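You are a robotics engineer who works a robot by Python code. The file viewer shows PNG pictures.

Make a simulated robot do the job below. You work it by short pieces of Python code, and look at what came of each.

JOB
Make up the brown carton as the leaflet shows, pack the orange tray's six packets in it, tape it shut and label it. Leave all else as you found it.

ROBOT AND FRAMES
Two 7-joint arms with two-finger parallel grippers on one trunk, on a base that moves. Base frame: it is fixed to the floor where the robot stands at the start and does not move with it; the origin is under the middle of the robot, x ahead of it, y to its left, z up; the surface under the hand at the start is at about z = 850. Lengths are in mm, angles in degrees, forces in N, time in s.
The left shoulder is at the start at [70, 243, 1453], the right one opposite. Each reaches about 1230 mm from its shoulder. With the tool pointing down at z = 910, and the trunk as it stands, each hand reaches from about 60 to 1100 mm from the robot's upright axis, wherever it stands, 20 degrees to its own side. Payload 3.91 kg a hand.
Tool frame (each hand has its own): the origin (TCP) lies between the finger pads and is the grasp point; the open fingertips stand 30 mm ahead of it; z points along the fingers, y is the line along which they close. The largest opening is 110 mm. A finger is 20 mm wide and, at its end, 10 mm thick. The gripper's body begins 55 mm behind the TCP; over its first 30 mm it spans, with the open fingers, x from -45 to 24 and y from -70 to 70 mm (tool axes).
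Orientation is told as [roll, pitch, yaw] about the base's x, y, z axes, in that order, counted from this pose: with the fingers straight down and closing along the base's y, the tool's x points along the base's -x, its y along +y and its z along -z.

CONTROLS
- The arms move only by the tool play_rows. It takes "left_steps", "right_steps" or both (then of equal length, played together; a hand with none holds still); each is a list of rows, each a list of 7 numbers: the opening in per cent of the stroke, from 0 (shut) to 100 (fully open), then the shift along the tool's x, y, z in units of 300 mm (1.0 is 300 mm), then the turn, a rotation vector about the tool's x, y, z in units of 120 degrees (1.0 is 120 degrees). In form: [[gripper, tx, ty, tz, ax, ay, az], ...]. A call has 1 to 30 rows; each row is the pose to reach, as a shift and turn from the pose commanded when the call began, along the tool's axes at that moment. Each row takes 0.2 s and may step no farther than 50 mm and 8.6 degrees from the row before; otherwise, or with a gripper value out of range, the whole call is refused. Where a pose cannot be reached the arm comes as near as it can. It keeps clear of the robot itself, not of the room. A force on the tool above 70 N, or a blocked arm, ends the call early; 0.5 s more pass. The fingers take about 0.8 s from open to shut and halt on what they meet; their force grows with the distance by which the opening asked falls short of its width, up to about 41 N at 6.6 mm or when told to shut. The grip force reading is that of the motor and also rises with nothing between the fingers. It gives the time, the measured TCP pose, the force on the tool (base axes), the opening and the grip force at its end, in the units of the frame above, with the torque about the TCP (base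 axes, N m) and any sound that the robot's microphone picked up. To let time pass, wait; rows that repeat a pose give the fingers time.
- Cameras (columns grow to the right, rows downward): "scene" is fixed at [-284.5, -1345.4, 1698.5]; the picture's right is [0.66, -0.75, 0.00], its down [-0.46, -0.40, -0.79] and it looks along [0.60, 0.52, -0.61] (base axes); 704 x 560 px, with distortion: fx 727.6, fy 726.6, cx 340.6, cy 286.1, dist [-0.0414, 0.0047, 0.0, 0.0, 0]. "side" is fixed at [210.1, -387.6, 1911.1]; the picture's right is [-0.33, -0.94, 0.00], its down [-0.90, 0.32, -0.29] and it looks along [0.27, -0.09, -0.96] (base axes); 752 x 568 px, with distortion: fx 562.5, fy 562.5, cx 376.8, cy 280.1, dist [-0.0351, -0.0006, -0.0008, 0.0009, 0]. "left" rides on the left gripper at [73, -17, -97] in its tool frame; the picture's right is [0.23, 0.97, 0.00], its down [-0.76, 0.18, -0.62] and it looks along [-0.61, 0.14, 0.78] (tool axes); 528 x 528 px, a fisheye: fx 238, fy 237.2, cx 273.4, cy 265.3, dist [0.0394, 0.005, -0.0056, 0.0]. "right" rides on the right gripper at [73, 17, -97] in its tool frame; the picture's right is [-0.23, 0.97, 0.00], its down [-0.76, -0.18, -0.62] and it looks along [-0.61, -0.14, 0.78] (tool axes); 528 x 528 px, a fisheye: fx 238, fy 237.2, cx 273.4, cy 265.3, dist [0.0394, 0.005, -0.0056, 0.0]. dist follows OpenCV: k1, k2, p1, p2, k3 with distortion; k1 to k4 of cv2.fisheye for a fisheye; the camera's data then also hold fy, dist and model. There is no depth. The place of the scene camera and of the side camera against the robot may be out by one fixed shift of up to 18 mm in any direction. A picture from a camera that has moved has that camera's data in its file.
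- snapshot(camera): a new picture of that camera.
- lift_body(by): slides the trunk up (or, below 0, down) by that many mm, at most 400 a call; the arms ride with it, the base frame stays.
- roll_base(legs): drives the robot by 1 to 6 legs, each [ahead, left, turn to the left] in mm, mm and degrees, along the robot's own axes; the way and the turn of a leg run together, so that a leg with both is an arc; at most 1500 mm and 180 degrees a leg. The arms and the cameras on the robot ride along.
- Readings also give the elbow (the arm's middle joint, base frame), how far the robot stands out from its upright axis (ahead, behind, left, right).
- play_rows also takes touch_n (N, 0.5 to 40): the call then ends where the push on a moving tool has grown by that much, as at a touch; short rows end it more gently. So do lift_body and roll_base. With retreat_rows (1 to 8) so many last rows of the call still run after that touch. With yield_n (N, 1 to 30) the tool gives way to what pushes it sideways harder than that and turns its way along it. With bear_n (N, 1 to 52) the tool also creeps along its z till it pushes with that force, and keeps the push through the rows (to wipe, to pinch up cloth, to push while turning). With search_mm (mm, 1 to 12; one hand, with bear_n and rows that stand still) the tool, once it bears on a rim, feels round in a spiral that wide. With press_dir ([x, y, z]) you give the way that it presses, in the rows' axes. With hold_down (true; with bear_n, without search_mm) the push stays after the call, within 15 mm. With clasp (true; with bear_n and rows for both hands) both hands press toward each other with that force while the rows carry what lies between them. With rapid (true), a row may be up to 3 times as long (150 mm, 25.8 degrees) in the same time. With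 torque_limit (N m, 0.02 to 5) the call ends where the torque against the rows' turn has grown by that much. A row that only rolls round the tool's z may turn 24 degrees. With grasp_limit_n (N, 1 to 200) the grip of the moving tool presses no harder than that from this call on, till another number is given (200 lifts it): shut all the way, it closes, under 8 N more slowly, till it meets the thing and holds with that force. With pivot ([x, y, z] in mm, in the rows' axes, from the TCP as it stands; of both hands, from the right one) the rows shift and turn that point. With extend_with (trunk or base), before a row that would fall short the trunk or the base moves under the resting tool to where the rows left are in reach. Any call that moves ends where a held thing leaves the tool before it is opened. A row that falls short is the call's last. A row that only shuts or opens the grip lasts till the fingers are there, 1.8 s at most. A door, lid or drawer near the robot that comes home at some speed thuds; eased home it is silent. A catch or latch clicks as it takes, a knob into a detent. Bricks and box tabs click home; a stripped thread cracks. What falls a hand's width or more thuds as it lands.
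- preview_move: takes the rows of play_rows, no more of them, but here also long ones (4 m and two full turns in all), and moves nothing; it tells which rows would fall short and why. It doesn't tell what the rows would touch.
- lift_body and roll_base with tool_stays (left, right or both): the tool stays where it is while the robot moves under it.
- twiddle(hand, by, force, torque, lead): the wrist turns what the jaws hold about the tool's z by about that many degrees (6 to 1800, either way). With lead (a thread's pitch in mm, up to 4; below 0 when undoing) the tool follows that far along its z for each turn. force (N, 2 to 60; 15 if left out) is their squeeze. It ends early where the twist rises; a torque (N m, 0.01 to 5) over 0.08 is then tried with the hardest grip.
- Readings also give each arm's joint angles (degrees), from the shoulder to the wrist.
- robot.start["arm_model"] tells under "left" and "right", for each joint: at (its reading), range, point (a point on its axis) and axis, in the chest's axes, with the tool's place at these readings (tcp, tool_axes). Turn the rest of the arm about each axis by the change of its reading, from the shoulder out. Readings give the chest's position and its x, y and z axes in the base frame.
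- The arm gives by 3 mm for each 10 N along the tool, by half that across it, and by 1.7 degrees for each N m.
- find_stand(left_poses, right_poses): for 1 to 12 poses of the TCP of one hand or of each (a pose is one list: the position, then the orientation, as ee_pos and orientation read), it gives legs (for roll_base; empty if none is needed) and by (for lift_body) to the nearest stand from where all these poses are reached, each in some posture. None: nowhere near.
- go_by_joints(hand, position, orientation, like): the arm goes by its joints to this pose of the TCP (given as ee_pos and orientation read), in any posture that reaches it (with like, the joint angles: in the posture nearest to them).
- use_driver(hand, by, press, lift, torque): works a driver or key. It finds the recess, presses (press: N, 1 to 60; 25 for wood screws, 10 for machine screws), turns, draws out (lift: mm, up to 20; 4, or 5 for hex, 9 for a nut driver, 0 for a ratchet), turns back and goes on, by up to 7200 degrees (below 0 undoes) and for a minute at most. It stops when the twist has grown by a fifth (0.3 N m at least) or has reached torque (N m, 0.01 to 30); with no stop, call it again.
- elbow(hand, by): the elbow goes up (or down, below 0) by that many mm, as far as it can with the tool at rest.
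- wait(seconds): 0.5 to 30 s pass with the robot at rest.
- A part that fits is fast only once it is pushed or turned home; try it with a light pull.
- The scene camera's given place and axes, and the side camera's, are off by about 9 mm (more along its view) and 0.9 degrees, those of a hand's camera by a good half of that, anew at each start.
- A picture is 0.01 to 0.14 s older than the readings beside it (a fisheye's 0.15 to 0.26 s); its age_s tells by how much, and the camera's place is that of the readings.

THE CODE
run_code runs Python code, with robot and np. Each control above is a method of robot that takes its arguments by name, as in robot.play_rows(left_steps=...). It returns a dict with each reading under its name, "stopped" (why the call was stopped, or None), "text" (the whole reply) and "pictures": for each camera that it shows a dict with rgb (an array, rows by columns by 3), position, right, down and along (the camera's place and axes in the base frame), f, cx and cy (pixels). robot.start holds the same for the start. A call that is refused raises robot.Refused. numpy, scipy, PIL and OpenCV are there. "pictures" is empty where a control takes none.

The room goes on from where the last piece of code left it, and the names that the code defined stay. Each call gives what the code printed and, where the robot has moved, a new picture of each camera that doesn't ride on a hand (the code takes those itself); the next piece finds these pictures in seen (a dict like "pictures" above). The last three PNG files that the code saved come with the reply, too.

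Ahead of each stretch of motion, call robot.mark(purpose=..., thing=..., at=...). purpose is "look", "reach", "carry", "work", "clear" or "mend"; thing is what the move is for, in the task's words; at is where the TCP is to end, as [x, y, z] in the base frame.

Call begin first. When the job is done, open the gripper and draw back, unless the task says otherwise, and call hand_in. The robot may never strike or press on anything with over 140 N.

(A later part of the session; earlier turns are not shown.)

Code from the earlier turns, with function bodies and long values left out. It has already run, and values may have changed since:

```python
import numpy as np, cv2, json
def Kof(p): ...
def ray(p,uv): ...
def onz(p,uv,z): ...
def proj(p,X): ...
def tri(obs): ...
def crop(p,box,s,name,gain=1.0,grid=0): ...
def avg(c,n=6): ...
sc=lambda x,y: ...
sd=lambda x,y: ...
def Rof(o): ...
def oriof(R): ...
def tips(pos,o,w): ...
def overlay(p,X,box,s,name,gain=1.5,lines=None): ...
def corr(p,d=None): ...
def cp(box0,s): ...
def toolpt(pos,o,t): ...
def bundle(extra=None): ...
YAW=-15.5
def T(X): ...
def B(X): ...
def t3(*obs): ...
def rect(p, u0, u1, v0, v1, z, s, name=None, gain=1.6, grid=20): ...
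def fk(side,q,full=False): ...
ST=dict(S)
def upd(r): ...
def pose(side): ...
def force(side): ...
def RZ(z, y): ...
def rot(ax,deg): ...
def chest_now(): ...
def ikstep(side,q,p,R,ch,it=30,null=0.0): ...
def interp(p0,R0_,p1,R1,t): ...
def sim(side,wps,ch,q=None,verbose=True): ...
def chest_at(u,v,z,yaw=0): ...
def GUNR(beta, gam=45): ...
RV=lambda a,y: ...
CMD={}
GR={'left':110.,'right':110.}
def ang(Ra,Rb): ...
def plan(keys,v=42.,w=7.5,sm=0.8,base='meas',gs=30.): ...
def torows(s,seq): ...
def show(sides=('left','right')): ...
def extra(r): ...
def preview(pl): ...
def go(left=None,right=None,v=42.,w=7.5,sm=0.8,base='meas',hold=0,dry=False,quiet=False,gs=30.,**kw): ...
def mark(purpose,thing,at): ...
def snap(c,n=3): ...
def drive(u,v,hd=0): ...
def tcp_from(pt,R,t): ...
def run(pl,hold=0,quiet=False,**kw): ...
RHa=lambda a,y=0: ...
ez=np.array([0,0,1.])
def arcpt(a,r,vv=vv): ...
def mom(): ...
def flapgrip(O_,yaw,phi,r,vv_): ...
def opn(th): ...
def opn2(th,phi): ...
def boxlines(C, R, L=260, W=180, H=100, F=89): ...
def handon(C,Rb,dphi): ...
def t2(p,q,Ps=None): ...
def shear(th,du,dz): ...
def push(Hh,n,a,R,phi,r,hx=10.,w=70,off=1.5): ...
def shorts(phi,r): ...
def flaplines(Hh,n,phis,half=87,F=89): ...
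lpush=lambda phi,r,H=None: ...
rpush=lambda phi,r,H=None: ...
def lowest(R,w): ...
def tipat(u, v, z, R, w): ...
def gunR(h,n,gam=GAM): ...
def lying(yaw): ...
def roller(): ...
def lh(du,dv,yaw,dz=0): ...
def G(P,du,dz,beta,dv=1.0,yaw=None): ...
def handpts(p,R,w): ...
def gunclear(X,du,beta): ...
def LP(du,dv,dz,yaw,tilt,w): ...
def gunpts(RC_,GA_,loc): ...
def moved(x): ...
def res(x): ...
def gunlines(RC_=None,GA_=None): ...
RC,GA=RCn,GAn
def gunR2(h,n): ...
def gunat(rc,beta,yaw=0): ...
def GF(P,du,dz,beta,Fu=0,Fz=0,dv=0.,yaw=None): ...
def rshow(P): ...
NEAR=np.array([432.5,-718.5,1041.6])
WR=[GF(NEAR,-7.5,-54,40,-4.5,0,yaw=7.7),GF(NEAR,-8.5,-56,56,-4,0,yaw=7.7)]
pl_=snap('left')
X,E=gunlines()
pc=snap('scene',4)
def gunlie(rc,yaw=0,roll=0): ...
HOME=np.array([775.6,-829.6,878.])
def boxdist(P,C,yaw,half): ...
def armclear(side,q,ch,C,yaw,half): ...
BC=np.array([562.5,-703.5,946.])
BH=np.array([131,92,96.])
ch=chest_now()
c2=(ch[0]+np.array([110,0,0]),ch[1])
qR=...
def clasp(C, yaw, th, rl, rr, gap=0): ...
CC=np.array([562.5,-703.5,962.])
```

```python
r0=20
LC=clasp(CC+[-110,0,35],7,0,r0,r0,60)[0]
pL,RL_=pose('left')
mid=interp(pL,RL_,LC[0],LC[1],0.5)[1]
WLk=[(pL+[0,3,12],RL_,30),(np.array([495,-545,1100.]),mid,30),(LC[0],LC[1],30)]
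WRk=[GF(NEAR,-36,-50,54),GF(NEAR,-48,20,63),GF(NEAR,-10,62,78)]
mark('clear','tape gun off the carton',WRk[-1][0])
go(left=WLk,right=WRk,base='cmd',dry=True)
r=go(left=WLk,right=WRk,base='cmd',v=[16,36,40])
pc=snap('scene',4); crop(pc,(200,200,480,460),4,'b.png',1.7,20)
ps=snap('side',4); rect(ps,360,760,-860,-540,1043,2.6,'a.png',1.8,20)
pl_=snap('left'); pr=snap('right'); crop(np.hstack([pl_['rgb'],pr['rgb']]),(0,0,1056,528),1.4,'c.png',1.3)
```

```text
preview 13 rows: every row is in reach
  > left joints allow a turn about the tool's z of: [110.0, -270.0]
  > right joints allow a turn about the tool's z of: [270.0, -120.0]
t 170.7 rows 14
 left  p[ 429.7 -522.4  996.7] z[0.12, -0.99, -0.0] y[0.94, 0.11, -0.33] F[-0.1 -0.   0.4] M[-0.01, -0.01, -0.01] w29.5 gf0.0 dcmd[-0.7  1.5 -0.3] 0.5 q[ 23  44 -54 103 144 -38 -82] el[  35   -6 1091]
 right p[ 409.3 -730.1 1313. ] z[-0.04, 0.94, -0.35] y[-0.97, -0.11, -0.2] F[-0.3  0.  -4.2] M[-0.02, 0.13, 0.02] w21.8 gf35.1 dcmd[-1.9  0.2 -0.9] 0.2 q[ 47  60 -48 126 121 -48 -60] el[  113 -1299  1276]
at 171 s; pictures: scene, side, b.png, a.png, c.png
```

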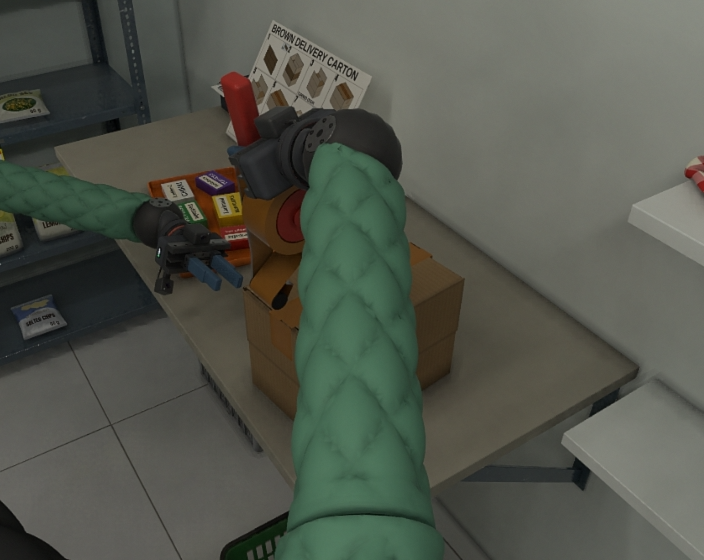

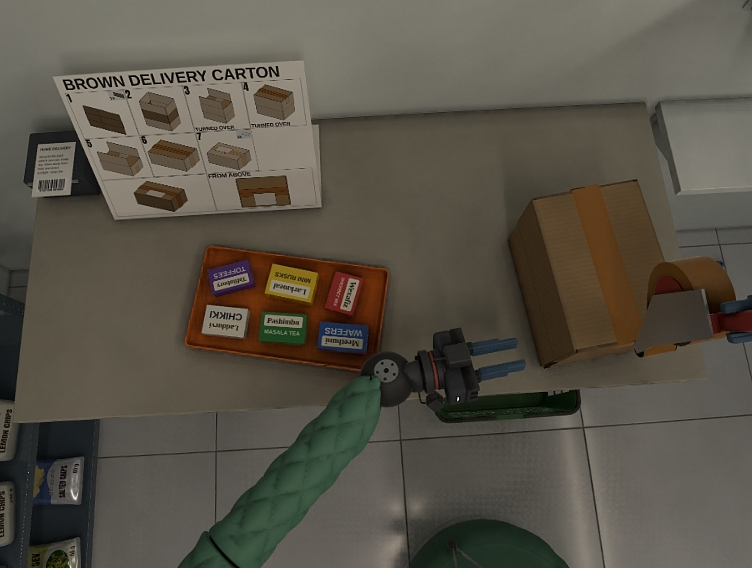

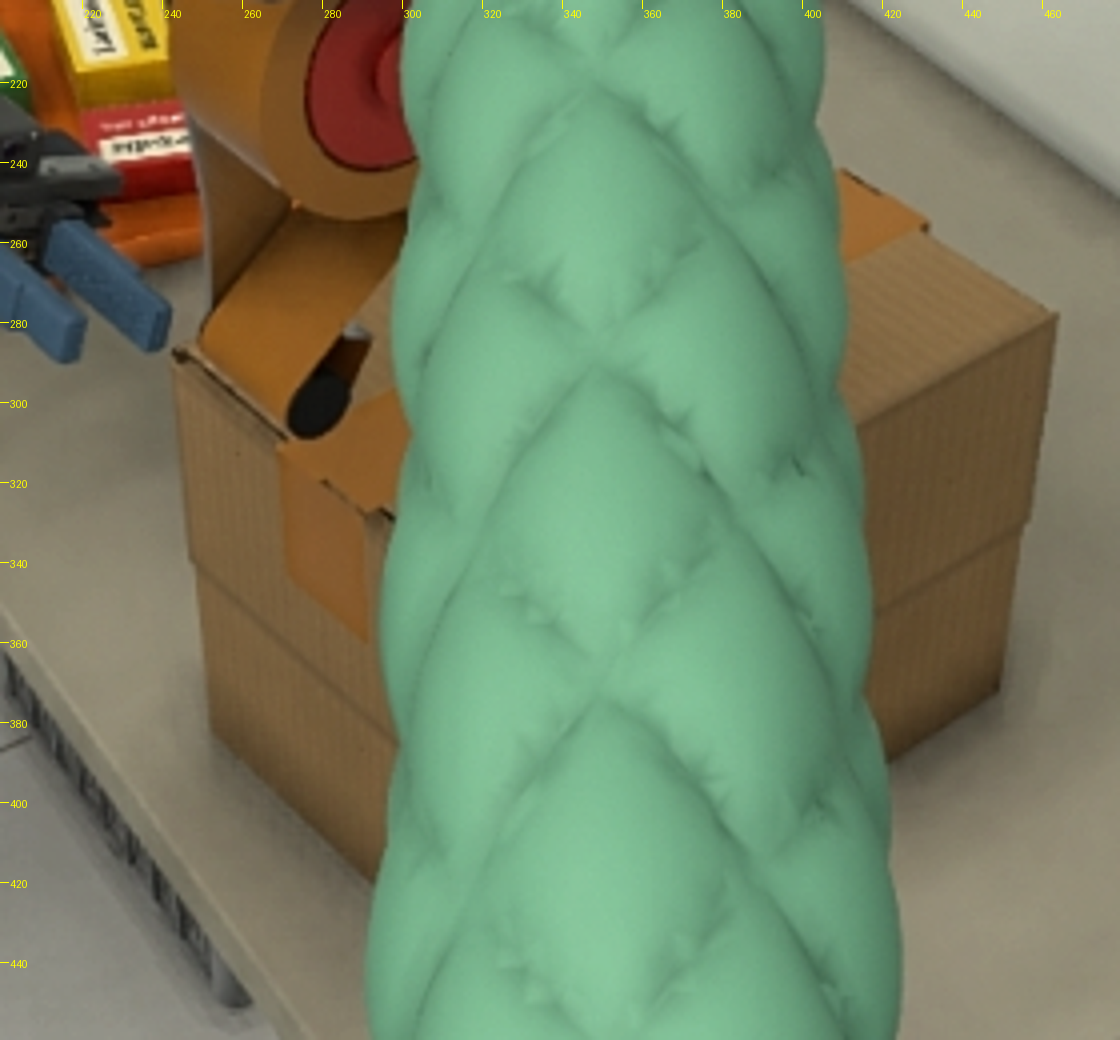

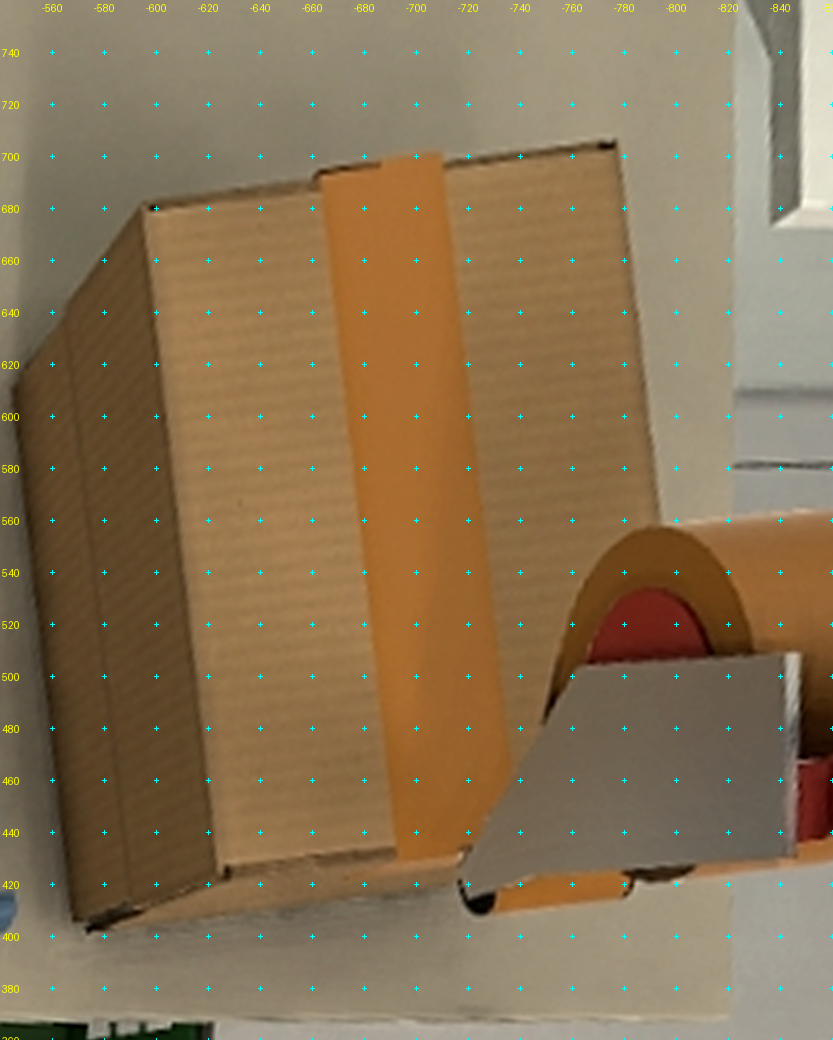

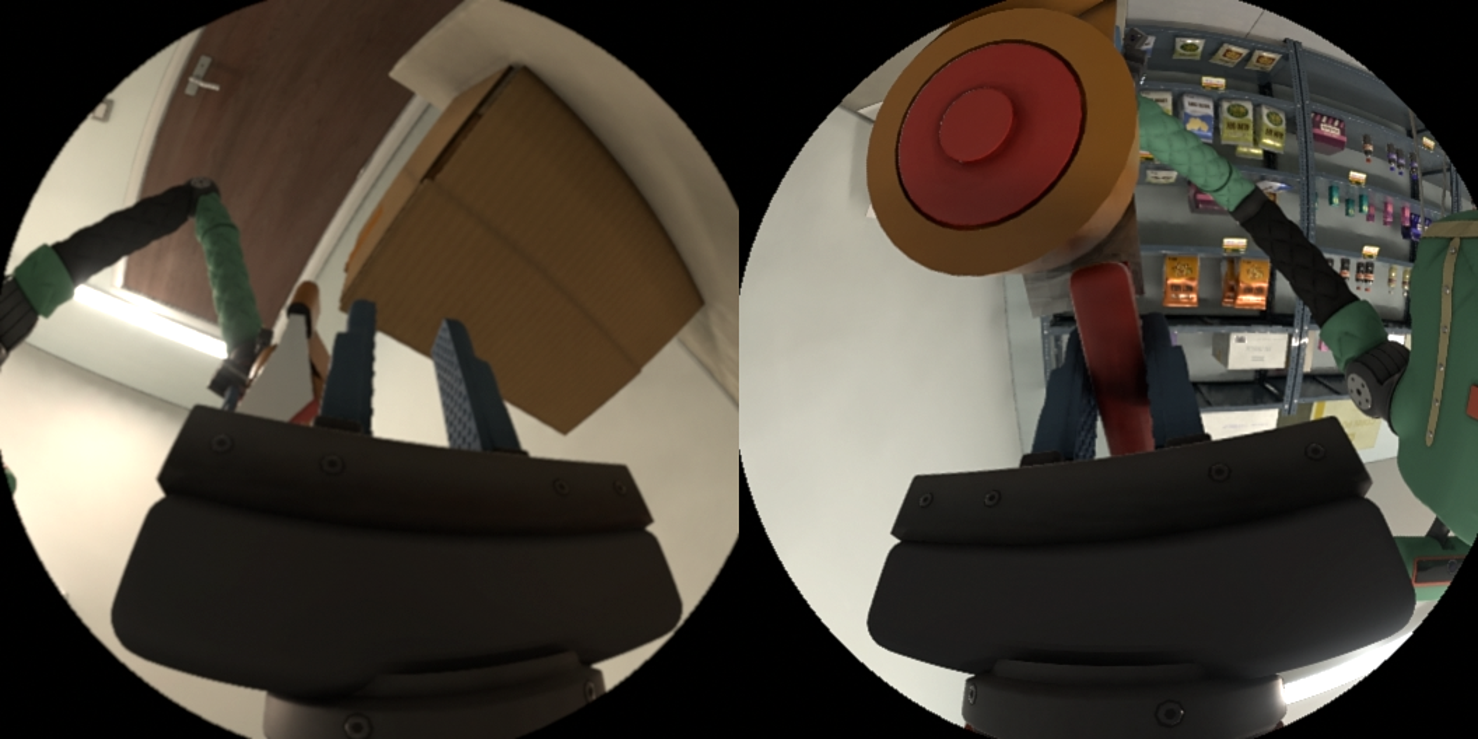

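```python
mark('carry','tape gun back to its place',gunlie(HOME)[0])
r=upd(robot.roll_base(legs=[[110,0,0]])); extra(r); print(r['stopped'])
for s_ in('left','right'): CMD[s_]=pose(s_)
print(T(list(r['robot x, y, heading'][:2])+[0]),r['robot x, y, heading'][2]-YAW); show(); print(roller())
WG=[gunlie([690,-770,1125],3,55),gunlie(HOME+[12,0,190],0,12),gunlie(HOME+[6,0,70],0,0),gunlie(HOME+[3,0,25],0,0)]
pl=plan({'right':WG})
def gunall(p,R):
    L=[(s_,c[0]+r_*np.cos(t),c[1]+r_*np.sin(t)) for s_ in(-29,25) for c,r_ in(((0,0),13),((105,58),54)) for t in np.linspace(0,6.28,12)]+[(s_,h,n) for s_ in(-15,15) for h in(164,230,296) for n in(20,46)]
    return np.r_[p+(RC+np.array(L)@GA.T)@R.T,handpts(p,R,22)]
print([int(min(boxdist(x,BC,7,BH) for x in gunall(q[0],q[1]))) for q in pl['right']])
print([int(gunall(q[0],q[1])[:,0].max()) for q in pl['right']])
preview(pl)
ps=snap('side',4); X,E=gunlines(); overlay(ps,X,(560,180,752,400),4.5,'a.png',1.6,E)
```

```text
None
[ -95.  -606.7    0. ] 1.3000000000000007
 left  p[ 537.  -519.5  998.6] z[0.12, -0.99, -0.0] y[0.94, 0.12, -0.33] F[-0.   0.1 -0.3] M[0.0, 0.0, 0.01] w29.5 gf0.0 dcmd[0. 0. 0.] 0.0 q[ 23  44 -54 103 144 -38 -82] el[ 144    2 1089]
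 right p[ 516.1 -728.4 1313.3] z[-0.03, 0.94, -0.35] y[-0.97, -0.11, -0.2] F[ 0.6 -0.6 -4. ] M[-0.07, 0.14, 0.0] w21.8 gf35.1 dcmd[0. 0. 0.] 0.0 q[ 47  60 -48 126 121 -48 -60] el[  222 -1296  1275]
[ 528.6 -717.5 1103. ]
[46, 43, 40, 40, 44, 48, 44, 33, 32, 40, 55, 71, 80, 81, 70, 57, 56, 55, 54]
[626, 648, 681, 714, 748, 780, 805, 824, 840, 857, 873, 888, 896, 896, 895, 893, 892, 890, 890]
preview 19 rows: every row is in reach
at 172 s; pictures: scene, side, a.png
```

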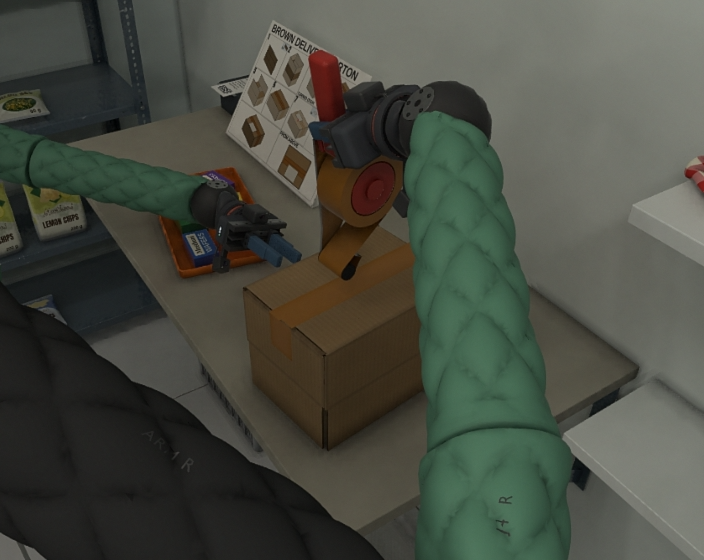

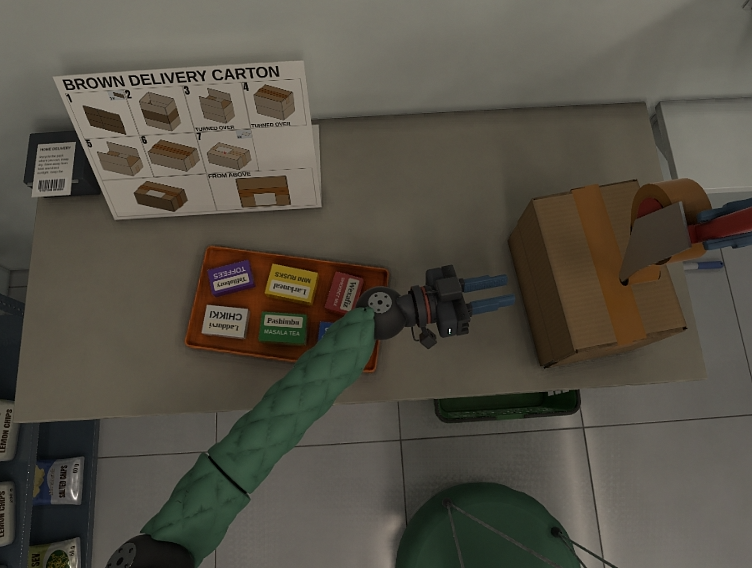

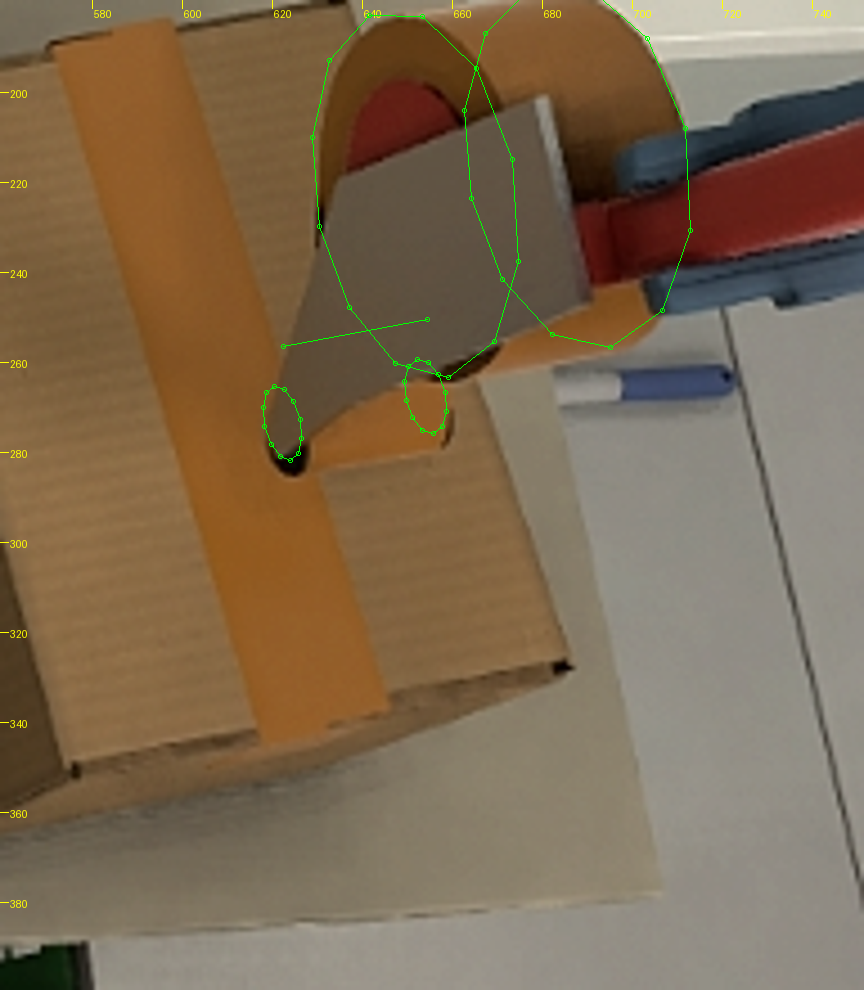

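```python
r=go(right=WG,v=[42,42,40,22])
print(roller())
pr=snap('right'); crop(pr,(0,0,528,528),2,'c.png',1.4)
ps=snap('side',4); pc=snap('scene',4); X,E=gunlines(); overlay(ps,X,(460,90,660,250),5,'a.png',1.6,E); overlay(pc,X,(400,200,620,400),4.5,'b.png',1.6,E)
```

```text
> right joints allow a turn about the tool's z of: [240.0, -140.0]
t 177.8 rows 20
 right p[ 810.7 -619.8  911.9] z[0.0, -0.37, -0.93] y[-1.0, 0.01, -0.01] F[-1.1 -1.  -4.5] M[0.35, 0.06, -0.01] w21.8 gf34.7 dcmd[ 0.7  1.4 -0.2] 0.4 q[ 71  11 -98  59  66 -87 -34] el[ 488 -905 1273]
[ 779.7 -828.3  904.1]
at 178 s; pictures: scene, side, c.png, a.png, b.png
```

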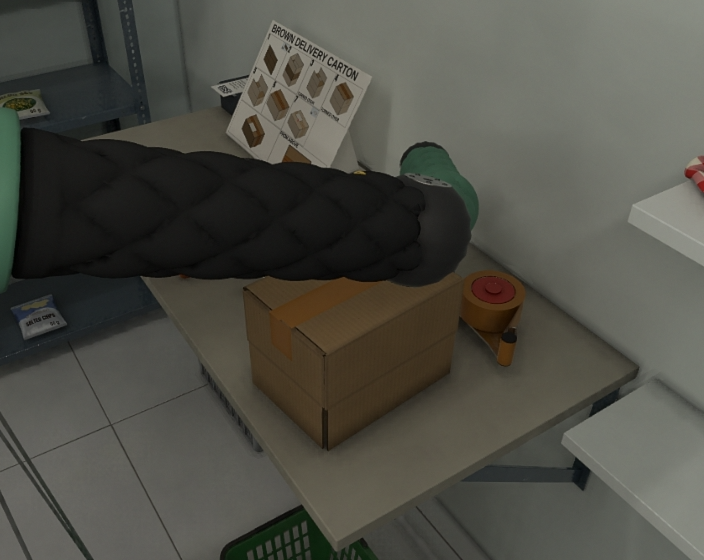

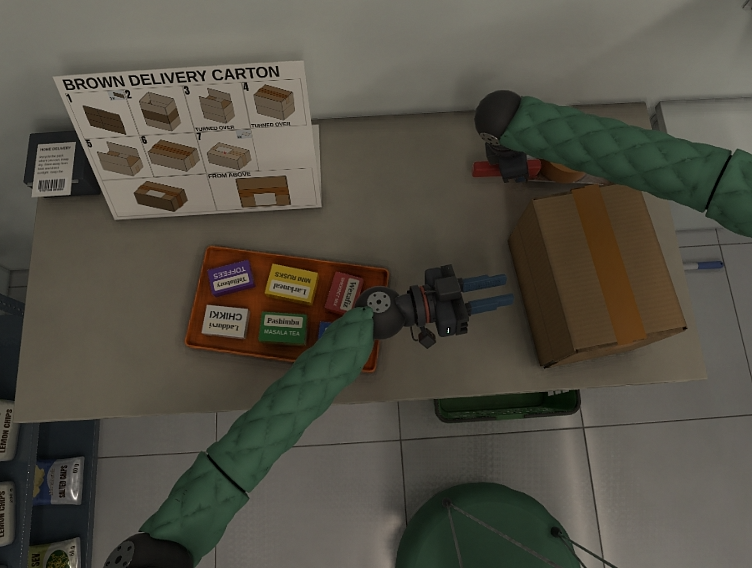

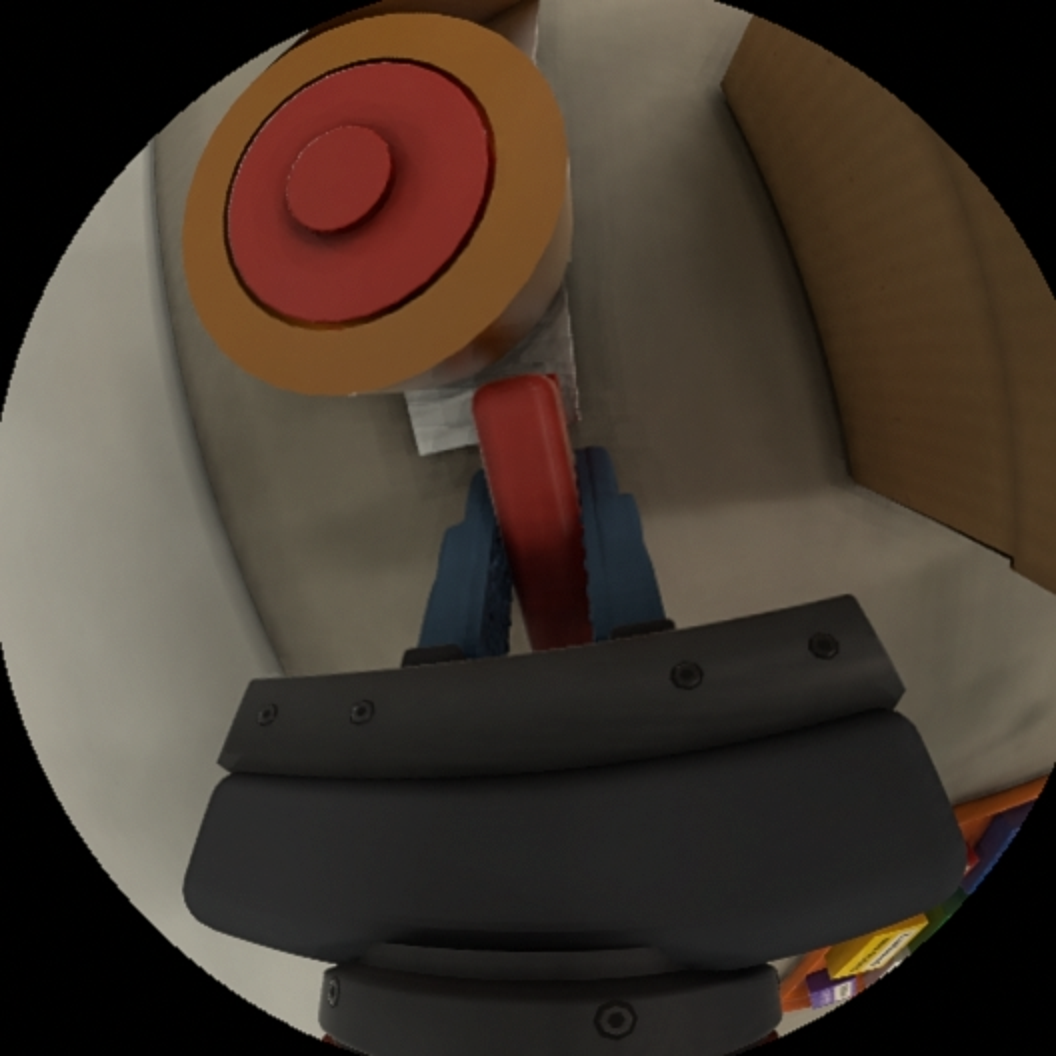

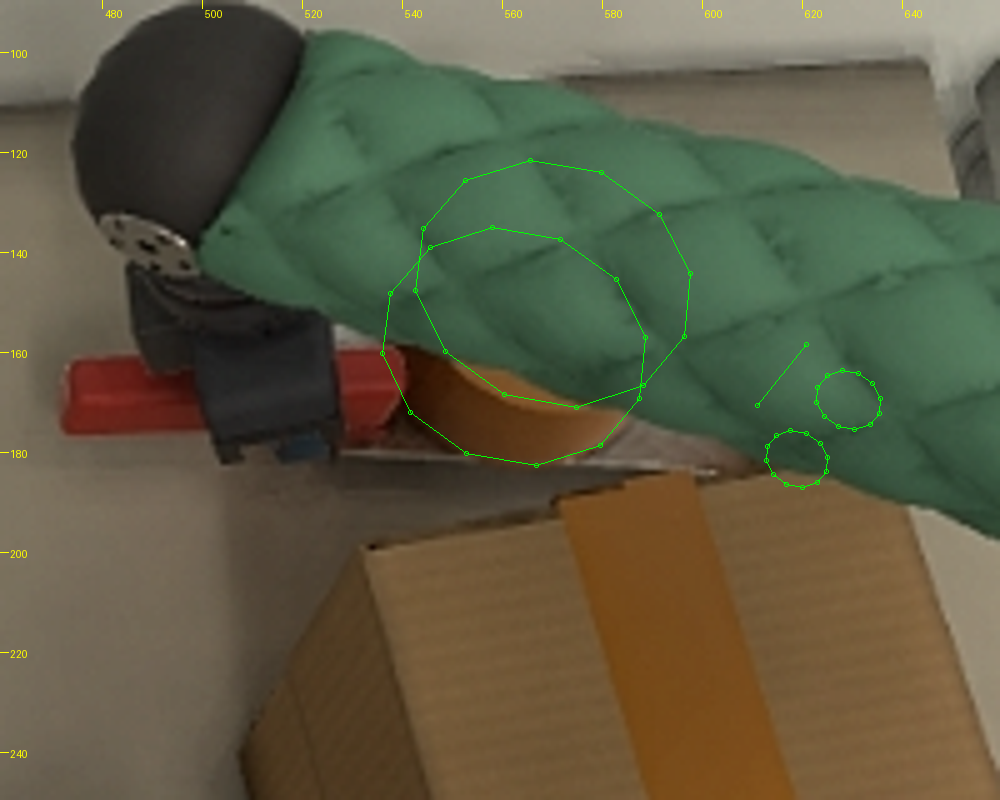

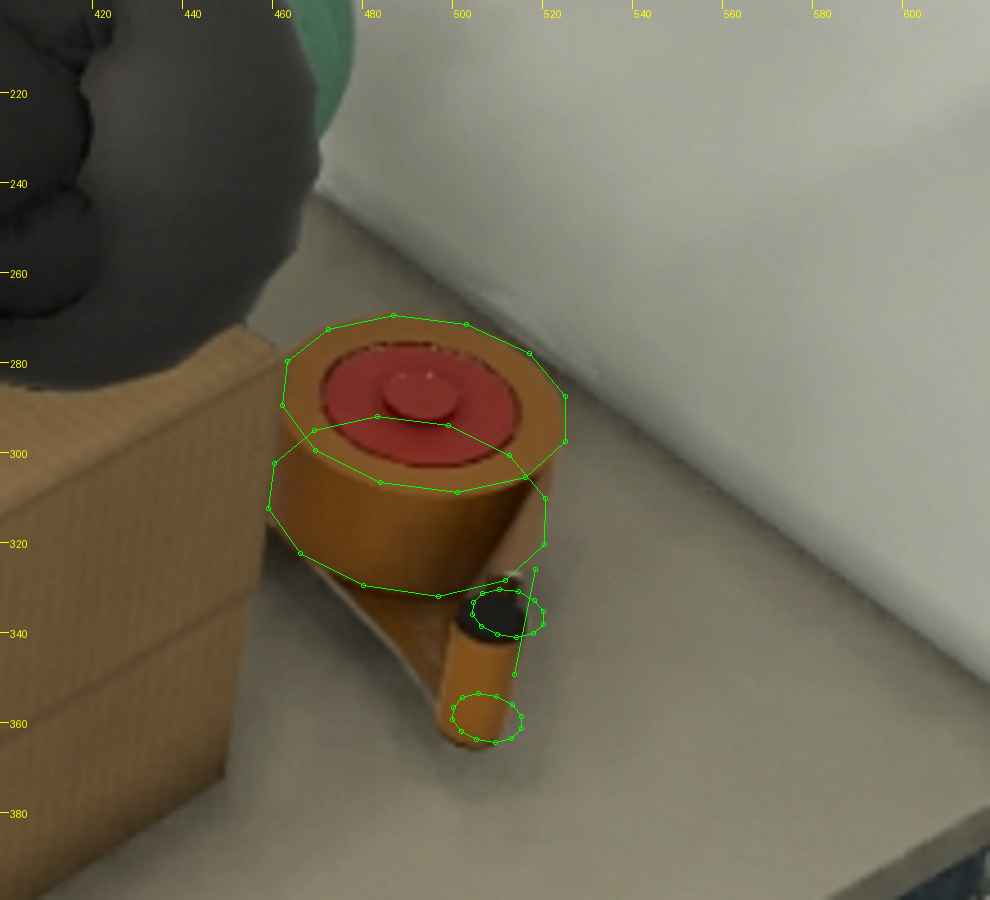

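```python
r=go(right=[gunlie(HOME+[5,0,0.5],0,0)],base='cmd',v=10,sm=0.5,quiet=True); show(('right',))
f=force('right')
if f[2]<-2.5:
    r=go(right=[(CMD['right'][0]-[0,0,2.5],None,None)],base='cmd',v=3,sm=0,quiet=True); show(('right',))
GUNP=pose('right')
CC=np.array([563.5,-702.5,962.]); yawB=6.6
RCp=clasp(CC,yawB,0,r0,r0,45)[1]
pG_,RG_=CMD['right'][:2]
I=lambda t: interp(pG_,RG_,RCp[0],RCp[1],t)[1]
WRk=[(pG_,RG_,52),(pG_+[0,8,60],I(0.0),52),(np.array([800,-690,1090.]),I(0.25),40),(np.array([700,-850,1105.]),I(0.65),30),(np.array([610,-885,1020.]),I(0.93),30),(RCp[0],RCp[1],30)]
pl=plan({'right':WRk},base='cmd',gs=15)
print([int(min(boxdist(x,BC,7,BH) for x in handpts(*q))) for q in pl['right']])
preview(pl)
```

```text
right p[ 813.6 -620.7  886.8] z[-0.0, -0.37, -0.93] y[-1.0, 0.01, -0.0] F[ 0.  -0.5 -3.1] M[0.4, 0.06, 0.01] w21.8 gf35.5 dcmd[ 1.6  0.6 -0.8] 0.4 q[ 69  10 -98  56  65 -86 -35] el[ 486 -894 1262]
 right p[ 813.7 -620.3  885.4] z[-0.0, -0.37, -0.93] y[-1.0, 0.01, -0.0] F[ 0.2  0.4 -3. ] M[0.18, 0.12, 0.01] w21.8 gf34.8 dcmd[1.7 0.9 0.3] 0.7 q[ 69  10 -99  56  65 -86 -35] el[ 485 -890 1262]
[56, 56, 56, 56, 56, 56, 52, 58, 77, 69, 58, 44, 33, 34, 46, 55, 55, 53, 54, 56, 52, 45, 42]
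preview 23 rows: every row is in reach
at 179 s; pictures: scene, side
```

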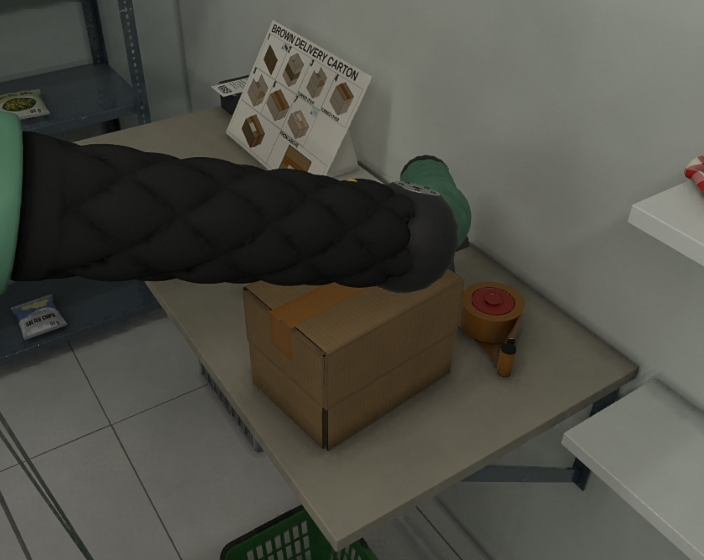

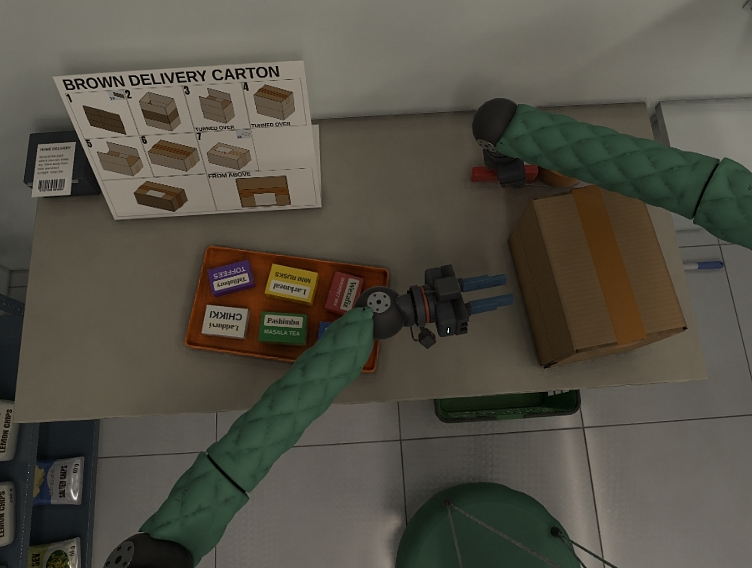

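```python
GR['right']=30.
LCp=clasp(CC,yawB,0,r0,r0,14)[0]; RCp=clasp(CC,yawB,0,r0,r0,14)[1]; R45=clasp(CC+[0,0,8],yawB,0,r0,r0,45)[1]
WRk=[(pG_-[0,0,0.5],RG_,54),(pG_+[0,8,60],I(0.0),54),(np.array([800,-690,1090.]),I(0.25),45),(np.array([700,-850,1105.]),I(0.65),38),(np.array([610,-885,1020.]),I(0.93),32),(R45[0],R45[1],30),(RCp[0],RCp[1],30)]
WLk=[None,None,None,None,None,clasp(CC+[0,0,10],yawB,0,r0,r0,40)[0]+(30,),LCp+(30,)]
mark('clear','tape gun',RCp[0])
pl=plan({'right':WRk,'left':WLk},base={'right':'cmd','left':'meas'},gs=8,v=[42,30,42,42,42,35,20])
r=run(pl)
ps=snap('side',4); rect(ps,360,920,-960,-460,1043,1.9,'a.png',1.8,20)
pl_=snap('left'); pr=snap('right'); crop(np.hstack([pl_['rgb'],pr['rgb']]),(0,0,1056,528),1.4,'c.png',1.3)
```

```text
> left joints allow a turn about the tool's z of: [110.0, -270.0]
  > right joints allow a turn about the tool's z of: [230.0, -120.0]
  > the right forearm leant on something, up to 26 N
  > stops so far: 1
  > stopped in row 17 (right hand): the arm was blocked; the commanded pose is now the measured one
STOPPED: stopped in row 17 (right hand): the arm was blocked; the commanded pose is now the measured one
t 183.8 rows 25
 right p[ 728.2 -803.3 1104.3] z[-0.15, 0.62, -0.77] y[-0.98, 0.03, 0.22] F[-0.4  0.2 -0.1] M[0.01, -0.01, -0.03] w38.4 gf0.2 dcmd[-0.1  0.1 -0. ] 0.0 q[ 60  47 -67  89 106 -74 -50] el[  341 -1212  1273]
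 left  p[ 539.5 -519.5  997.5] z[0.12, -0.99, -0.0] y[0.94, 0.12, -0.33] F[0.8 0.1 0.6] M[-0.02, -0.04, 0.03] w29.5 gf0.1 dcmd[0.1 0.  0.1] 0.0 q[ 23  44 -54 103 144 -38 -83] el[ 143   -4 1095]
at 184 s; pictures: scene, side, a.png, c.png
```

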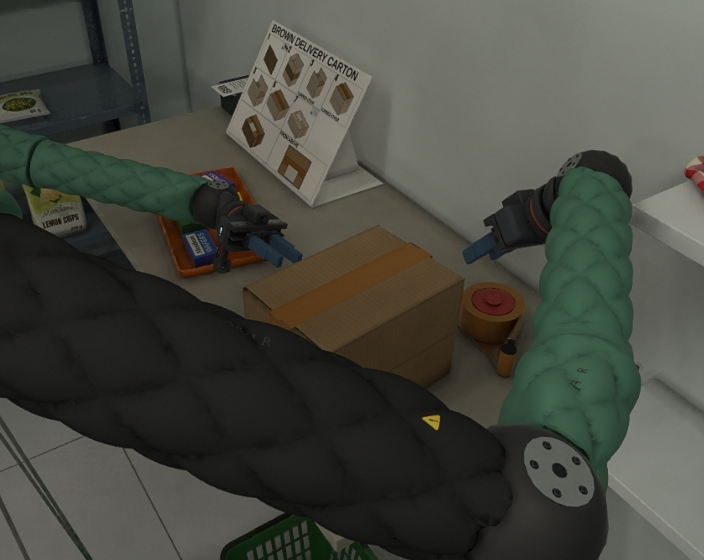

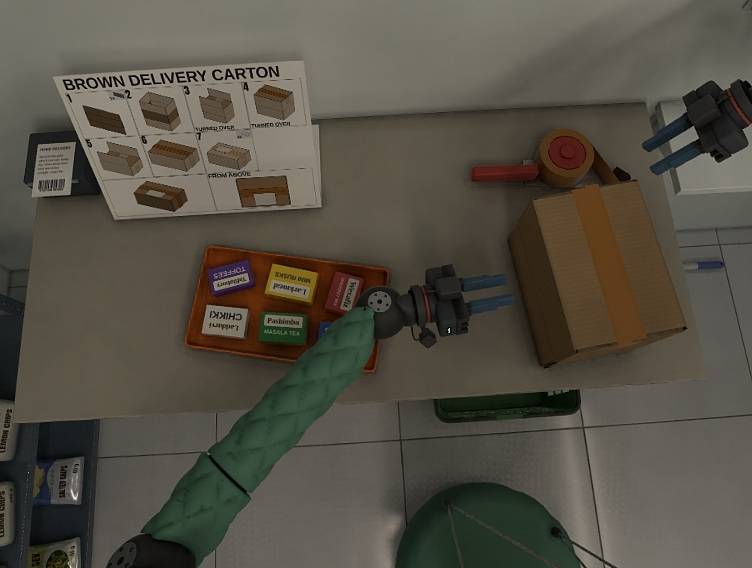

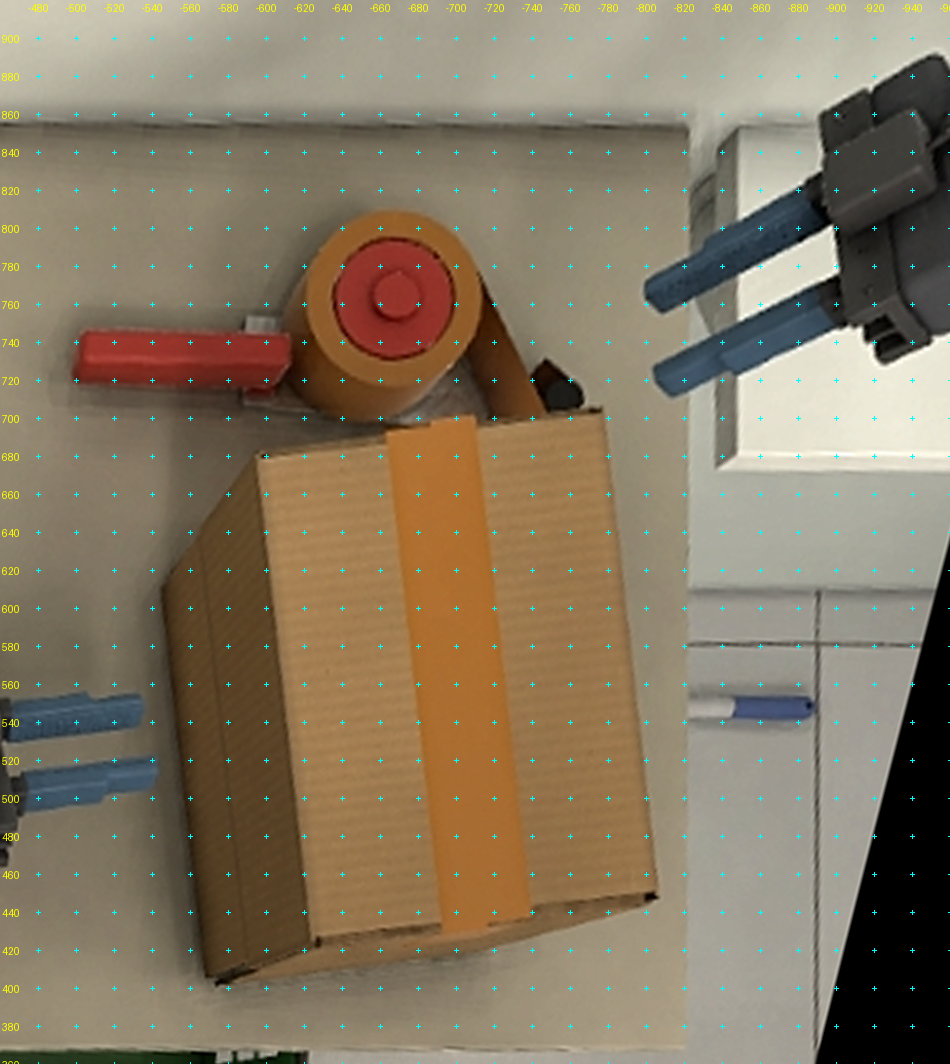

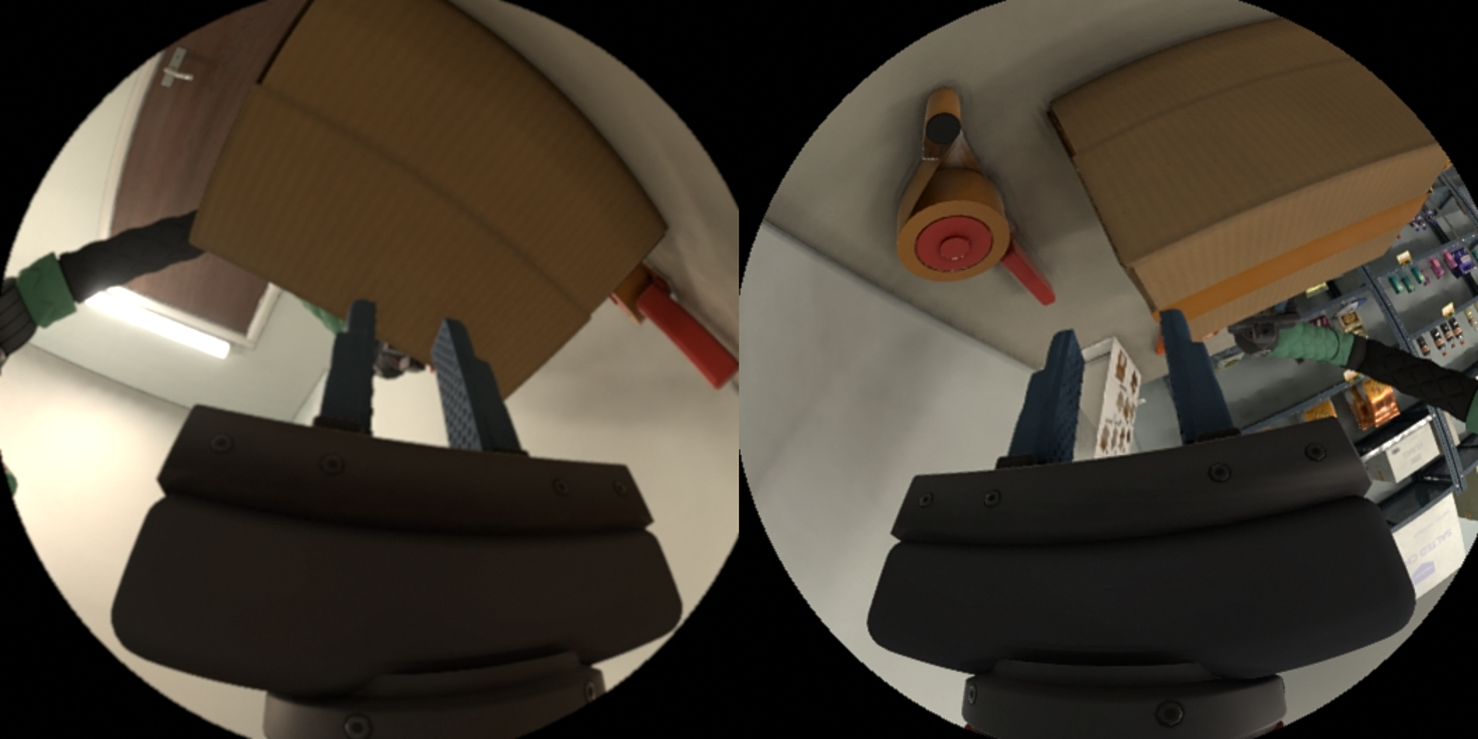

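```python
pc=snap('scene',5); crop(pc,(540,100,704,300),5,'b.png',1.4,20)
for z in(1100,1130,1150,1170,1200,1230): print(z,T(onz(pc,(630,205),z)).round())
p,R=pose('right'); print('wrist',p-190*R[:,2]); 
print('planned rows',[ (q[0]-190*q[1][:,2]).round().tolist() for q in pl['right'][13:19]])
```

```text
1100 [[ 990. -831. 1100.]]
1130 [[ 945. -860. 1130.]]
1150 [[ 914. -878. 1150.]]
1170 [[ 883. -897. 1170.]]
1200 [[ 837. -926. 1200.]]
1230 [[ 791. -954. 1230.]]
wrist [ 757.3 -920.2 1251.2]
planned rows [[765.0, -895.0, 1255.0], [750.0, -941.0, 1243.0], [733.0, -981.0, 1224.0], [713.0, -1012.0, 1193.0], [692.0, -1033.0, 1152.0], [669.0, -1051.0, 1110.0]]
at 184 s; pictures: b.png
```

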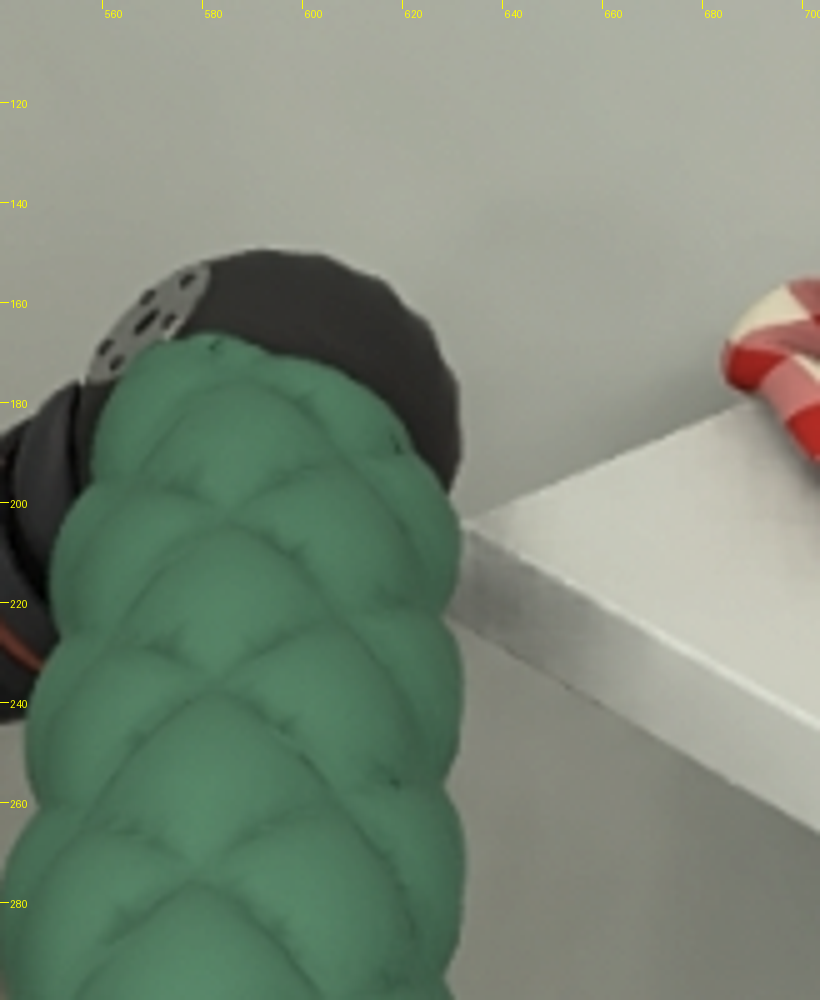

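```python
OBS={'shelfU':(np.array([867,-1365,1233.]),0,np.array([112,400,22.])),'shelfL':(np.array([867,-1365,828.]),0,np.array([112,400,20.])),
     'table':(np.array([677.5,-291,830.]),0,np.array([297.5,646,20.])),'wall':(np.array([1080,0,1200.]),0,np.array([100,3000,1500.])),
     'leafL':(np.array([876,-20,910.]),0,np.array([100,212,60.])),'leafU':(np.array([905,-20,1045.]),0,np.array([72,212,75.])),
     'tray':(np.array([569,-161,868.]),-11.5,np.array([101,181,18.])),'gun':(np.array([826,-690,880.]),0,np.array([66,156,32.])),
     'box':(np.array([563.5,-702.5,946.]),6.6,np.array([131,92,96.]))}
def bdist(X,o):
    C,yaw,half=o; d=np.abs((np.atleast_2d(X)-C)@rot('z',yaw))-half; return np.linalg.norm(np.maximum(d,0),axis=1)+np.minimum(d.max(1),0)
def check(pl,skip=(),ch=None,q0=None,thr=60):
    ch=chest_now() if ch is None else ch; qs={}; arms={}
    for s,rows in pl.items():
        q=np.array(ST[s+'_joint angles'] if q0 is None else q0[s],float); best={}; we=0; arms[s]=[]
        for i,(p,R,w) in enumerate(rows):
            q,e,er,pts=ikstep(s,q,p,R,ch,12,0.03); we=max(we,e)
            t=np.linspace(0,1,25); fa=pts[3]+(pts[5]-pts[3])*t[:,None]; ra=72-18*t
            ua=pts[2]+(pts[3]-pts[2])*t[:,None]; H=handpts(p,R,w)
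            arms[s].append((np.r_[fa,H],np.r_[ra,np.zeros(len(H))]))
            for k,o in OBS.items():
                if k in skip: continue
                for part,d in(('arm',min((bdist(fa,o)-ra).min(),(bdist(ua,o)-75).min())),('hand',bdist(H,o).min())):
                    if d<best.get((k,part),(1e9,))[0]: best[(k,part)]=(d,i)
        qs[s]=q; print(s,'rows',len(rows),'ikerr %.0f'%we,'q',q.round().astype(int),'elbow',pts[3].round(),{f'{k}/{p_}':(int(d),i) for (k,p_),(d,i) in best.items() if d<thr})
    if len(arms)==2:
        dd=[(np.linalg.norm(a[0][:,None]-b[0][None],axis=2)-a[1][:,None]-b[1][None]).min() for a,b in zip(arms['left'],arms['right'])]; print('arm-arm',int(min(dd)),int(np.argmin(dd)))
    return qs
p0,R0_=pose('right'); I=lambda t: interp(p0,R0_,RCp[0],RCp[1],t)[1]
WRk=[(np.array([655,-815,1115.]),I(0.08),34),(np.array([598,-870,1075.]),I(0.6),30),(np.array([585,-878,1005.]),I(0.95),30),(R45[0],R45[1],30),(RCp[0],RCp[1],30)]
WLk=[None,None,None,clasp(CC+[0,0,10],yawB,0,r0,r0,40)[0]+(30,),LCp+(30,)]
GR['right']=38.; GR['left']=30.
pl=plan({'right':WRk,'left':WLk},v=[38,42,42,35,20]); check(pl)
```

```text
right rows 13 ikerr 0 q [ 23  47 -45  85 146 -70 -86] elbow [  162. -1215.  1112.] {'shelfU/arm': (-16, 0), 'shelfU/hand': (2, 1), 'table/hand': (15, 12), 'box/hand': (12, 12)}
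left rows 13 ikerr 0 q [ 19  34 -48  97 132 -42 -76] elbow [ 139.  -70. 1029.] {'table/arm': (57, 12), 'table/hand': (15, 12), 'tray/arm': (29, 12), 'tray/hand': (27, 12), 'box/hand': (12, 12)}
arm-arm 209 12
at 184 s; pictures: none, as the robot has not moved
```

```python
WRk=[(np.array([665,-797,1115.]),R0_,34),(np.array([600,-850,1095.]),I(0.4),30),(np.array([585,-880,1015.]),I(0.9),30),(R45[0],R45[1],30),(RCp[0],RCp[1],30)]
pl=plan({'right':WRk,'left':WLk},v=[36,42,42,35,20])
print([int(bdist(handpts(*q),OBS['shelfU']).min()) for q in pl['right']],[int(bdist(handpts(*q),OBS['box']).min()) for q in pl['right']])
check({'right':pl['right'][2:]})
mark('reach','carton, to turn it upright',RCp[0])
r=run(pl)
ps=snap('side',4); rect(ps,360,920,-1000,-400,962,1.7,'a.png',1.8,20)
pl_=snap('left'); pr=snap('right'); crop(np.hstack([pl_['rgb'],pr['rgb']]),(0,0,1056,528),1.4,'c.png',1.3)
```

```text
[5, 8, 15, 26, 44, 62, 80, 110, 146, 185, 218, 234, 239, 240] [41, 38, 36, 36, 39, 42, 41, 43, 48, 49, 42, 28, 16, 12]
right rows 12 ikerr 0 q [ 23  47 -45  85 146 -70 -86] elbow [  162. -1215.  1112.] {'shelfU/arm': (14, 0), 'shelfU/hand': (15, 0), 'table/hand': (15, 11), 'box/hand': (12, 11)}
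  > left joints allow a turn about the tool's z of: [110.0, -270.0]
  > right joints allow a turn about the tool's z of: [270.0, -100.0]
  > the right forearm leant on something, up to 5 N
  > stops so far: 1
t 187.8 rows 14
 right p[ 580.2 -834.6  960.8] z[-0.11, 0.99, 0.0] y[-0.93, -0.1, 0.34] F[ 0.8  0.5 -1. ] M[0.02, -0.0, -0.01] w30.1 gf0.0 dcmd[ 1.2  2.  -1.2] 0.2 q[ 21  47 -43  87 145 -69 -85] el[  154 -1221  1107]
 left  p[ 548.9 -568.7  962.2] z[0.11, -0.99, 0.0] y[0.94, 0.1, -0.34] F[-0.3  0.4 -0.6] M[0.0, 0.03, -0.02] w29.5 gf0.0 dcmd[ 1.  -0.3  0.2] 0.4 q[ 22  38 -53  98 139 -40 -82] el[ 150  -52 1053]
at 188 s; pictures: scene, side, a.png, c.png
```

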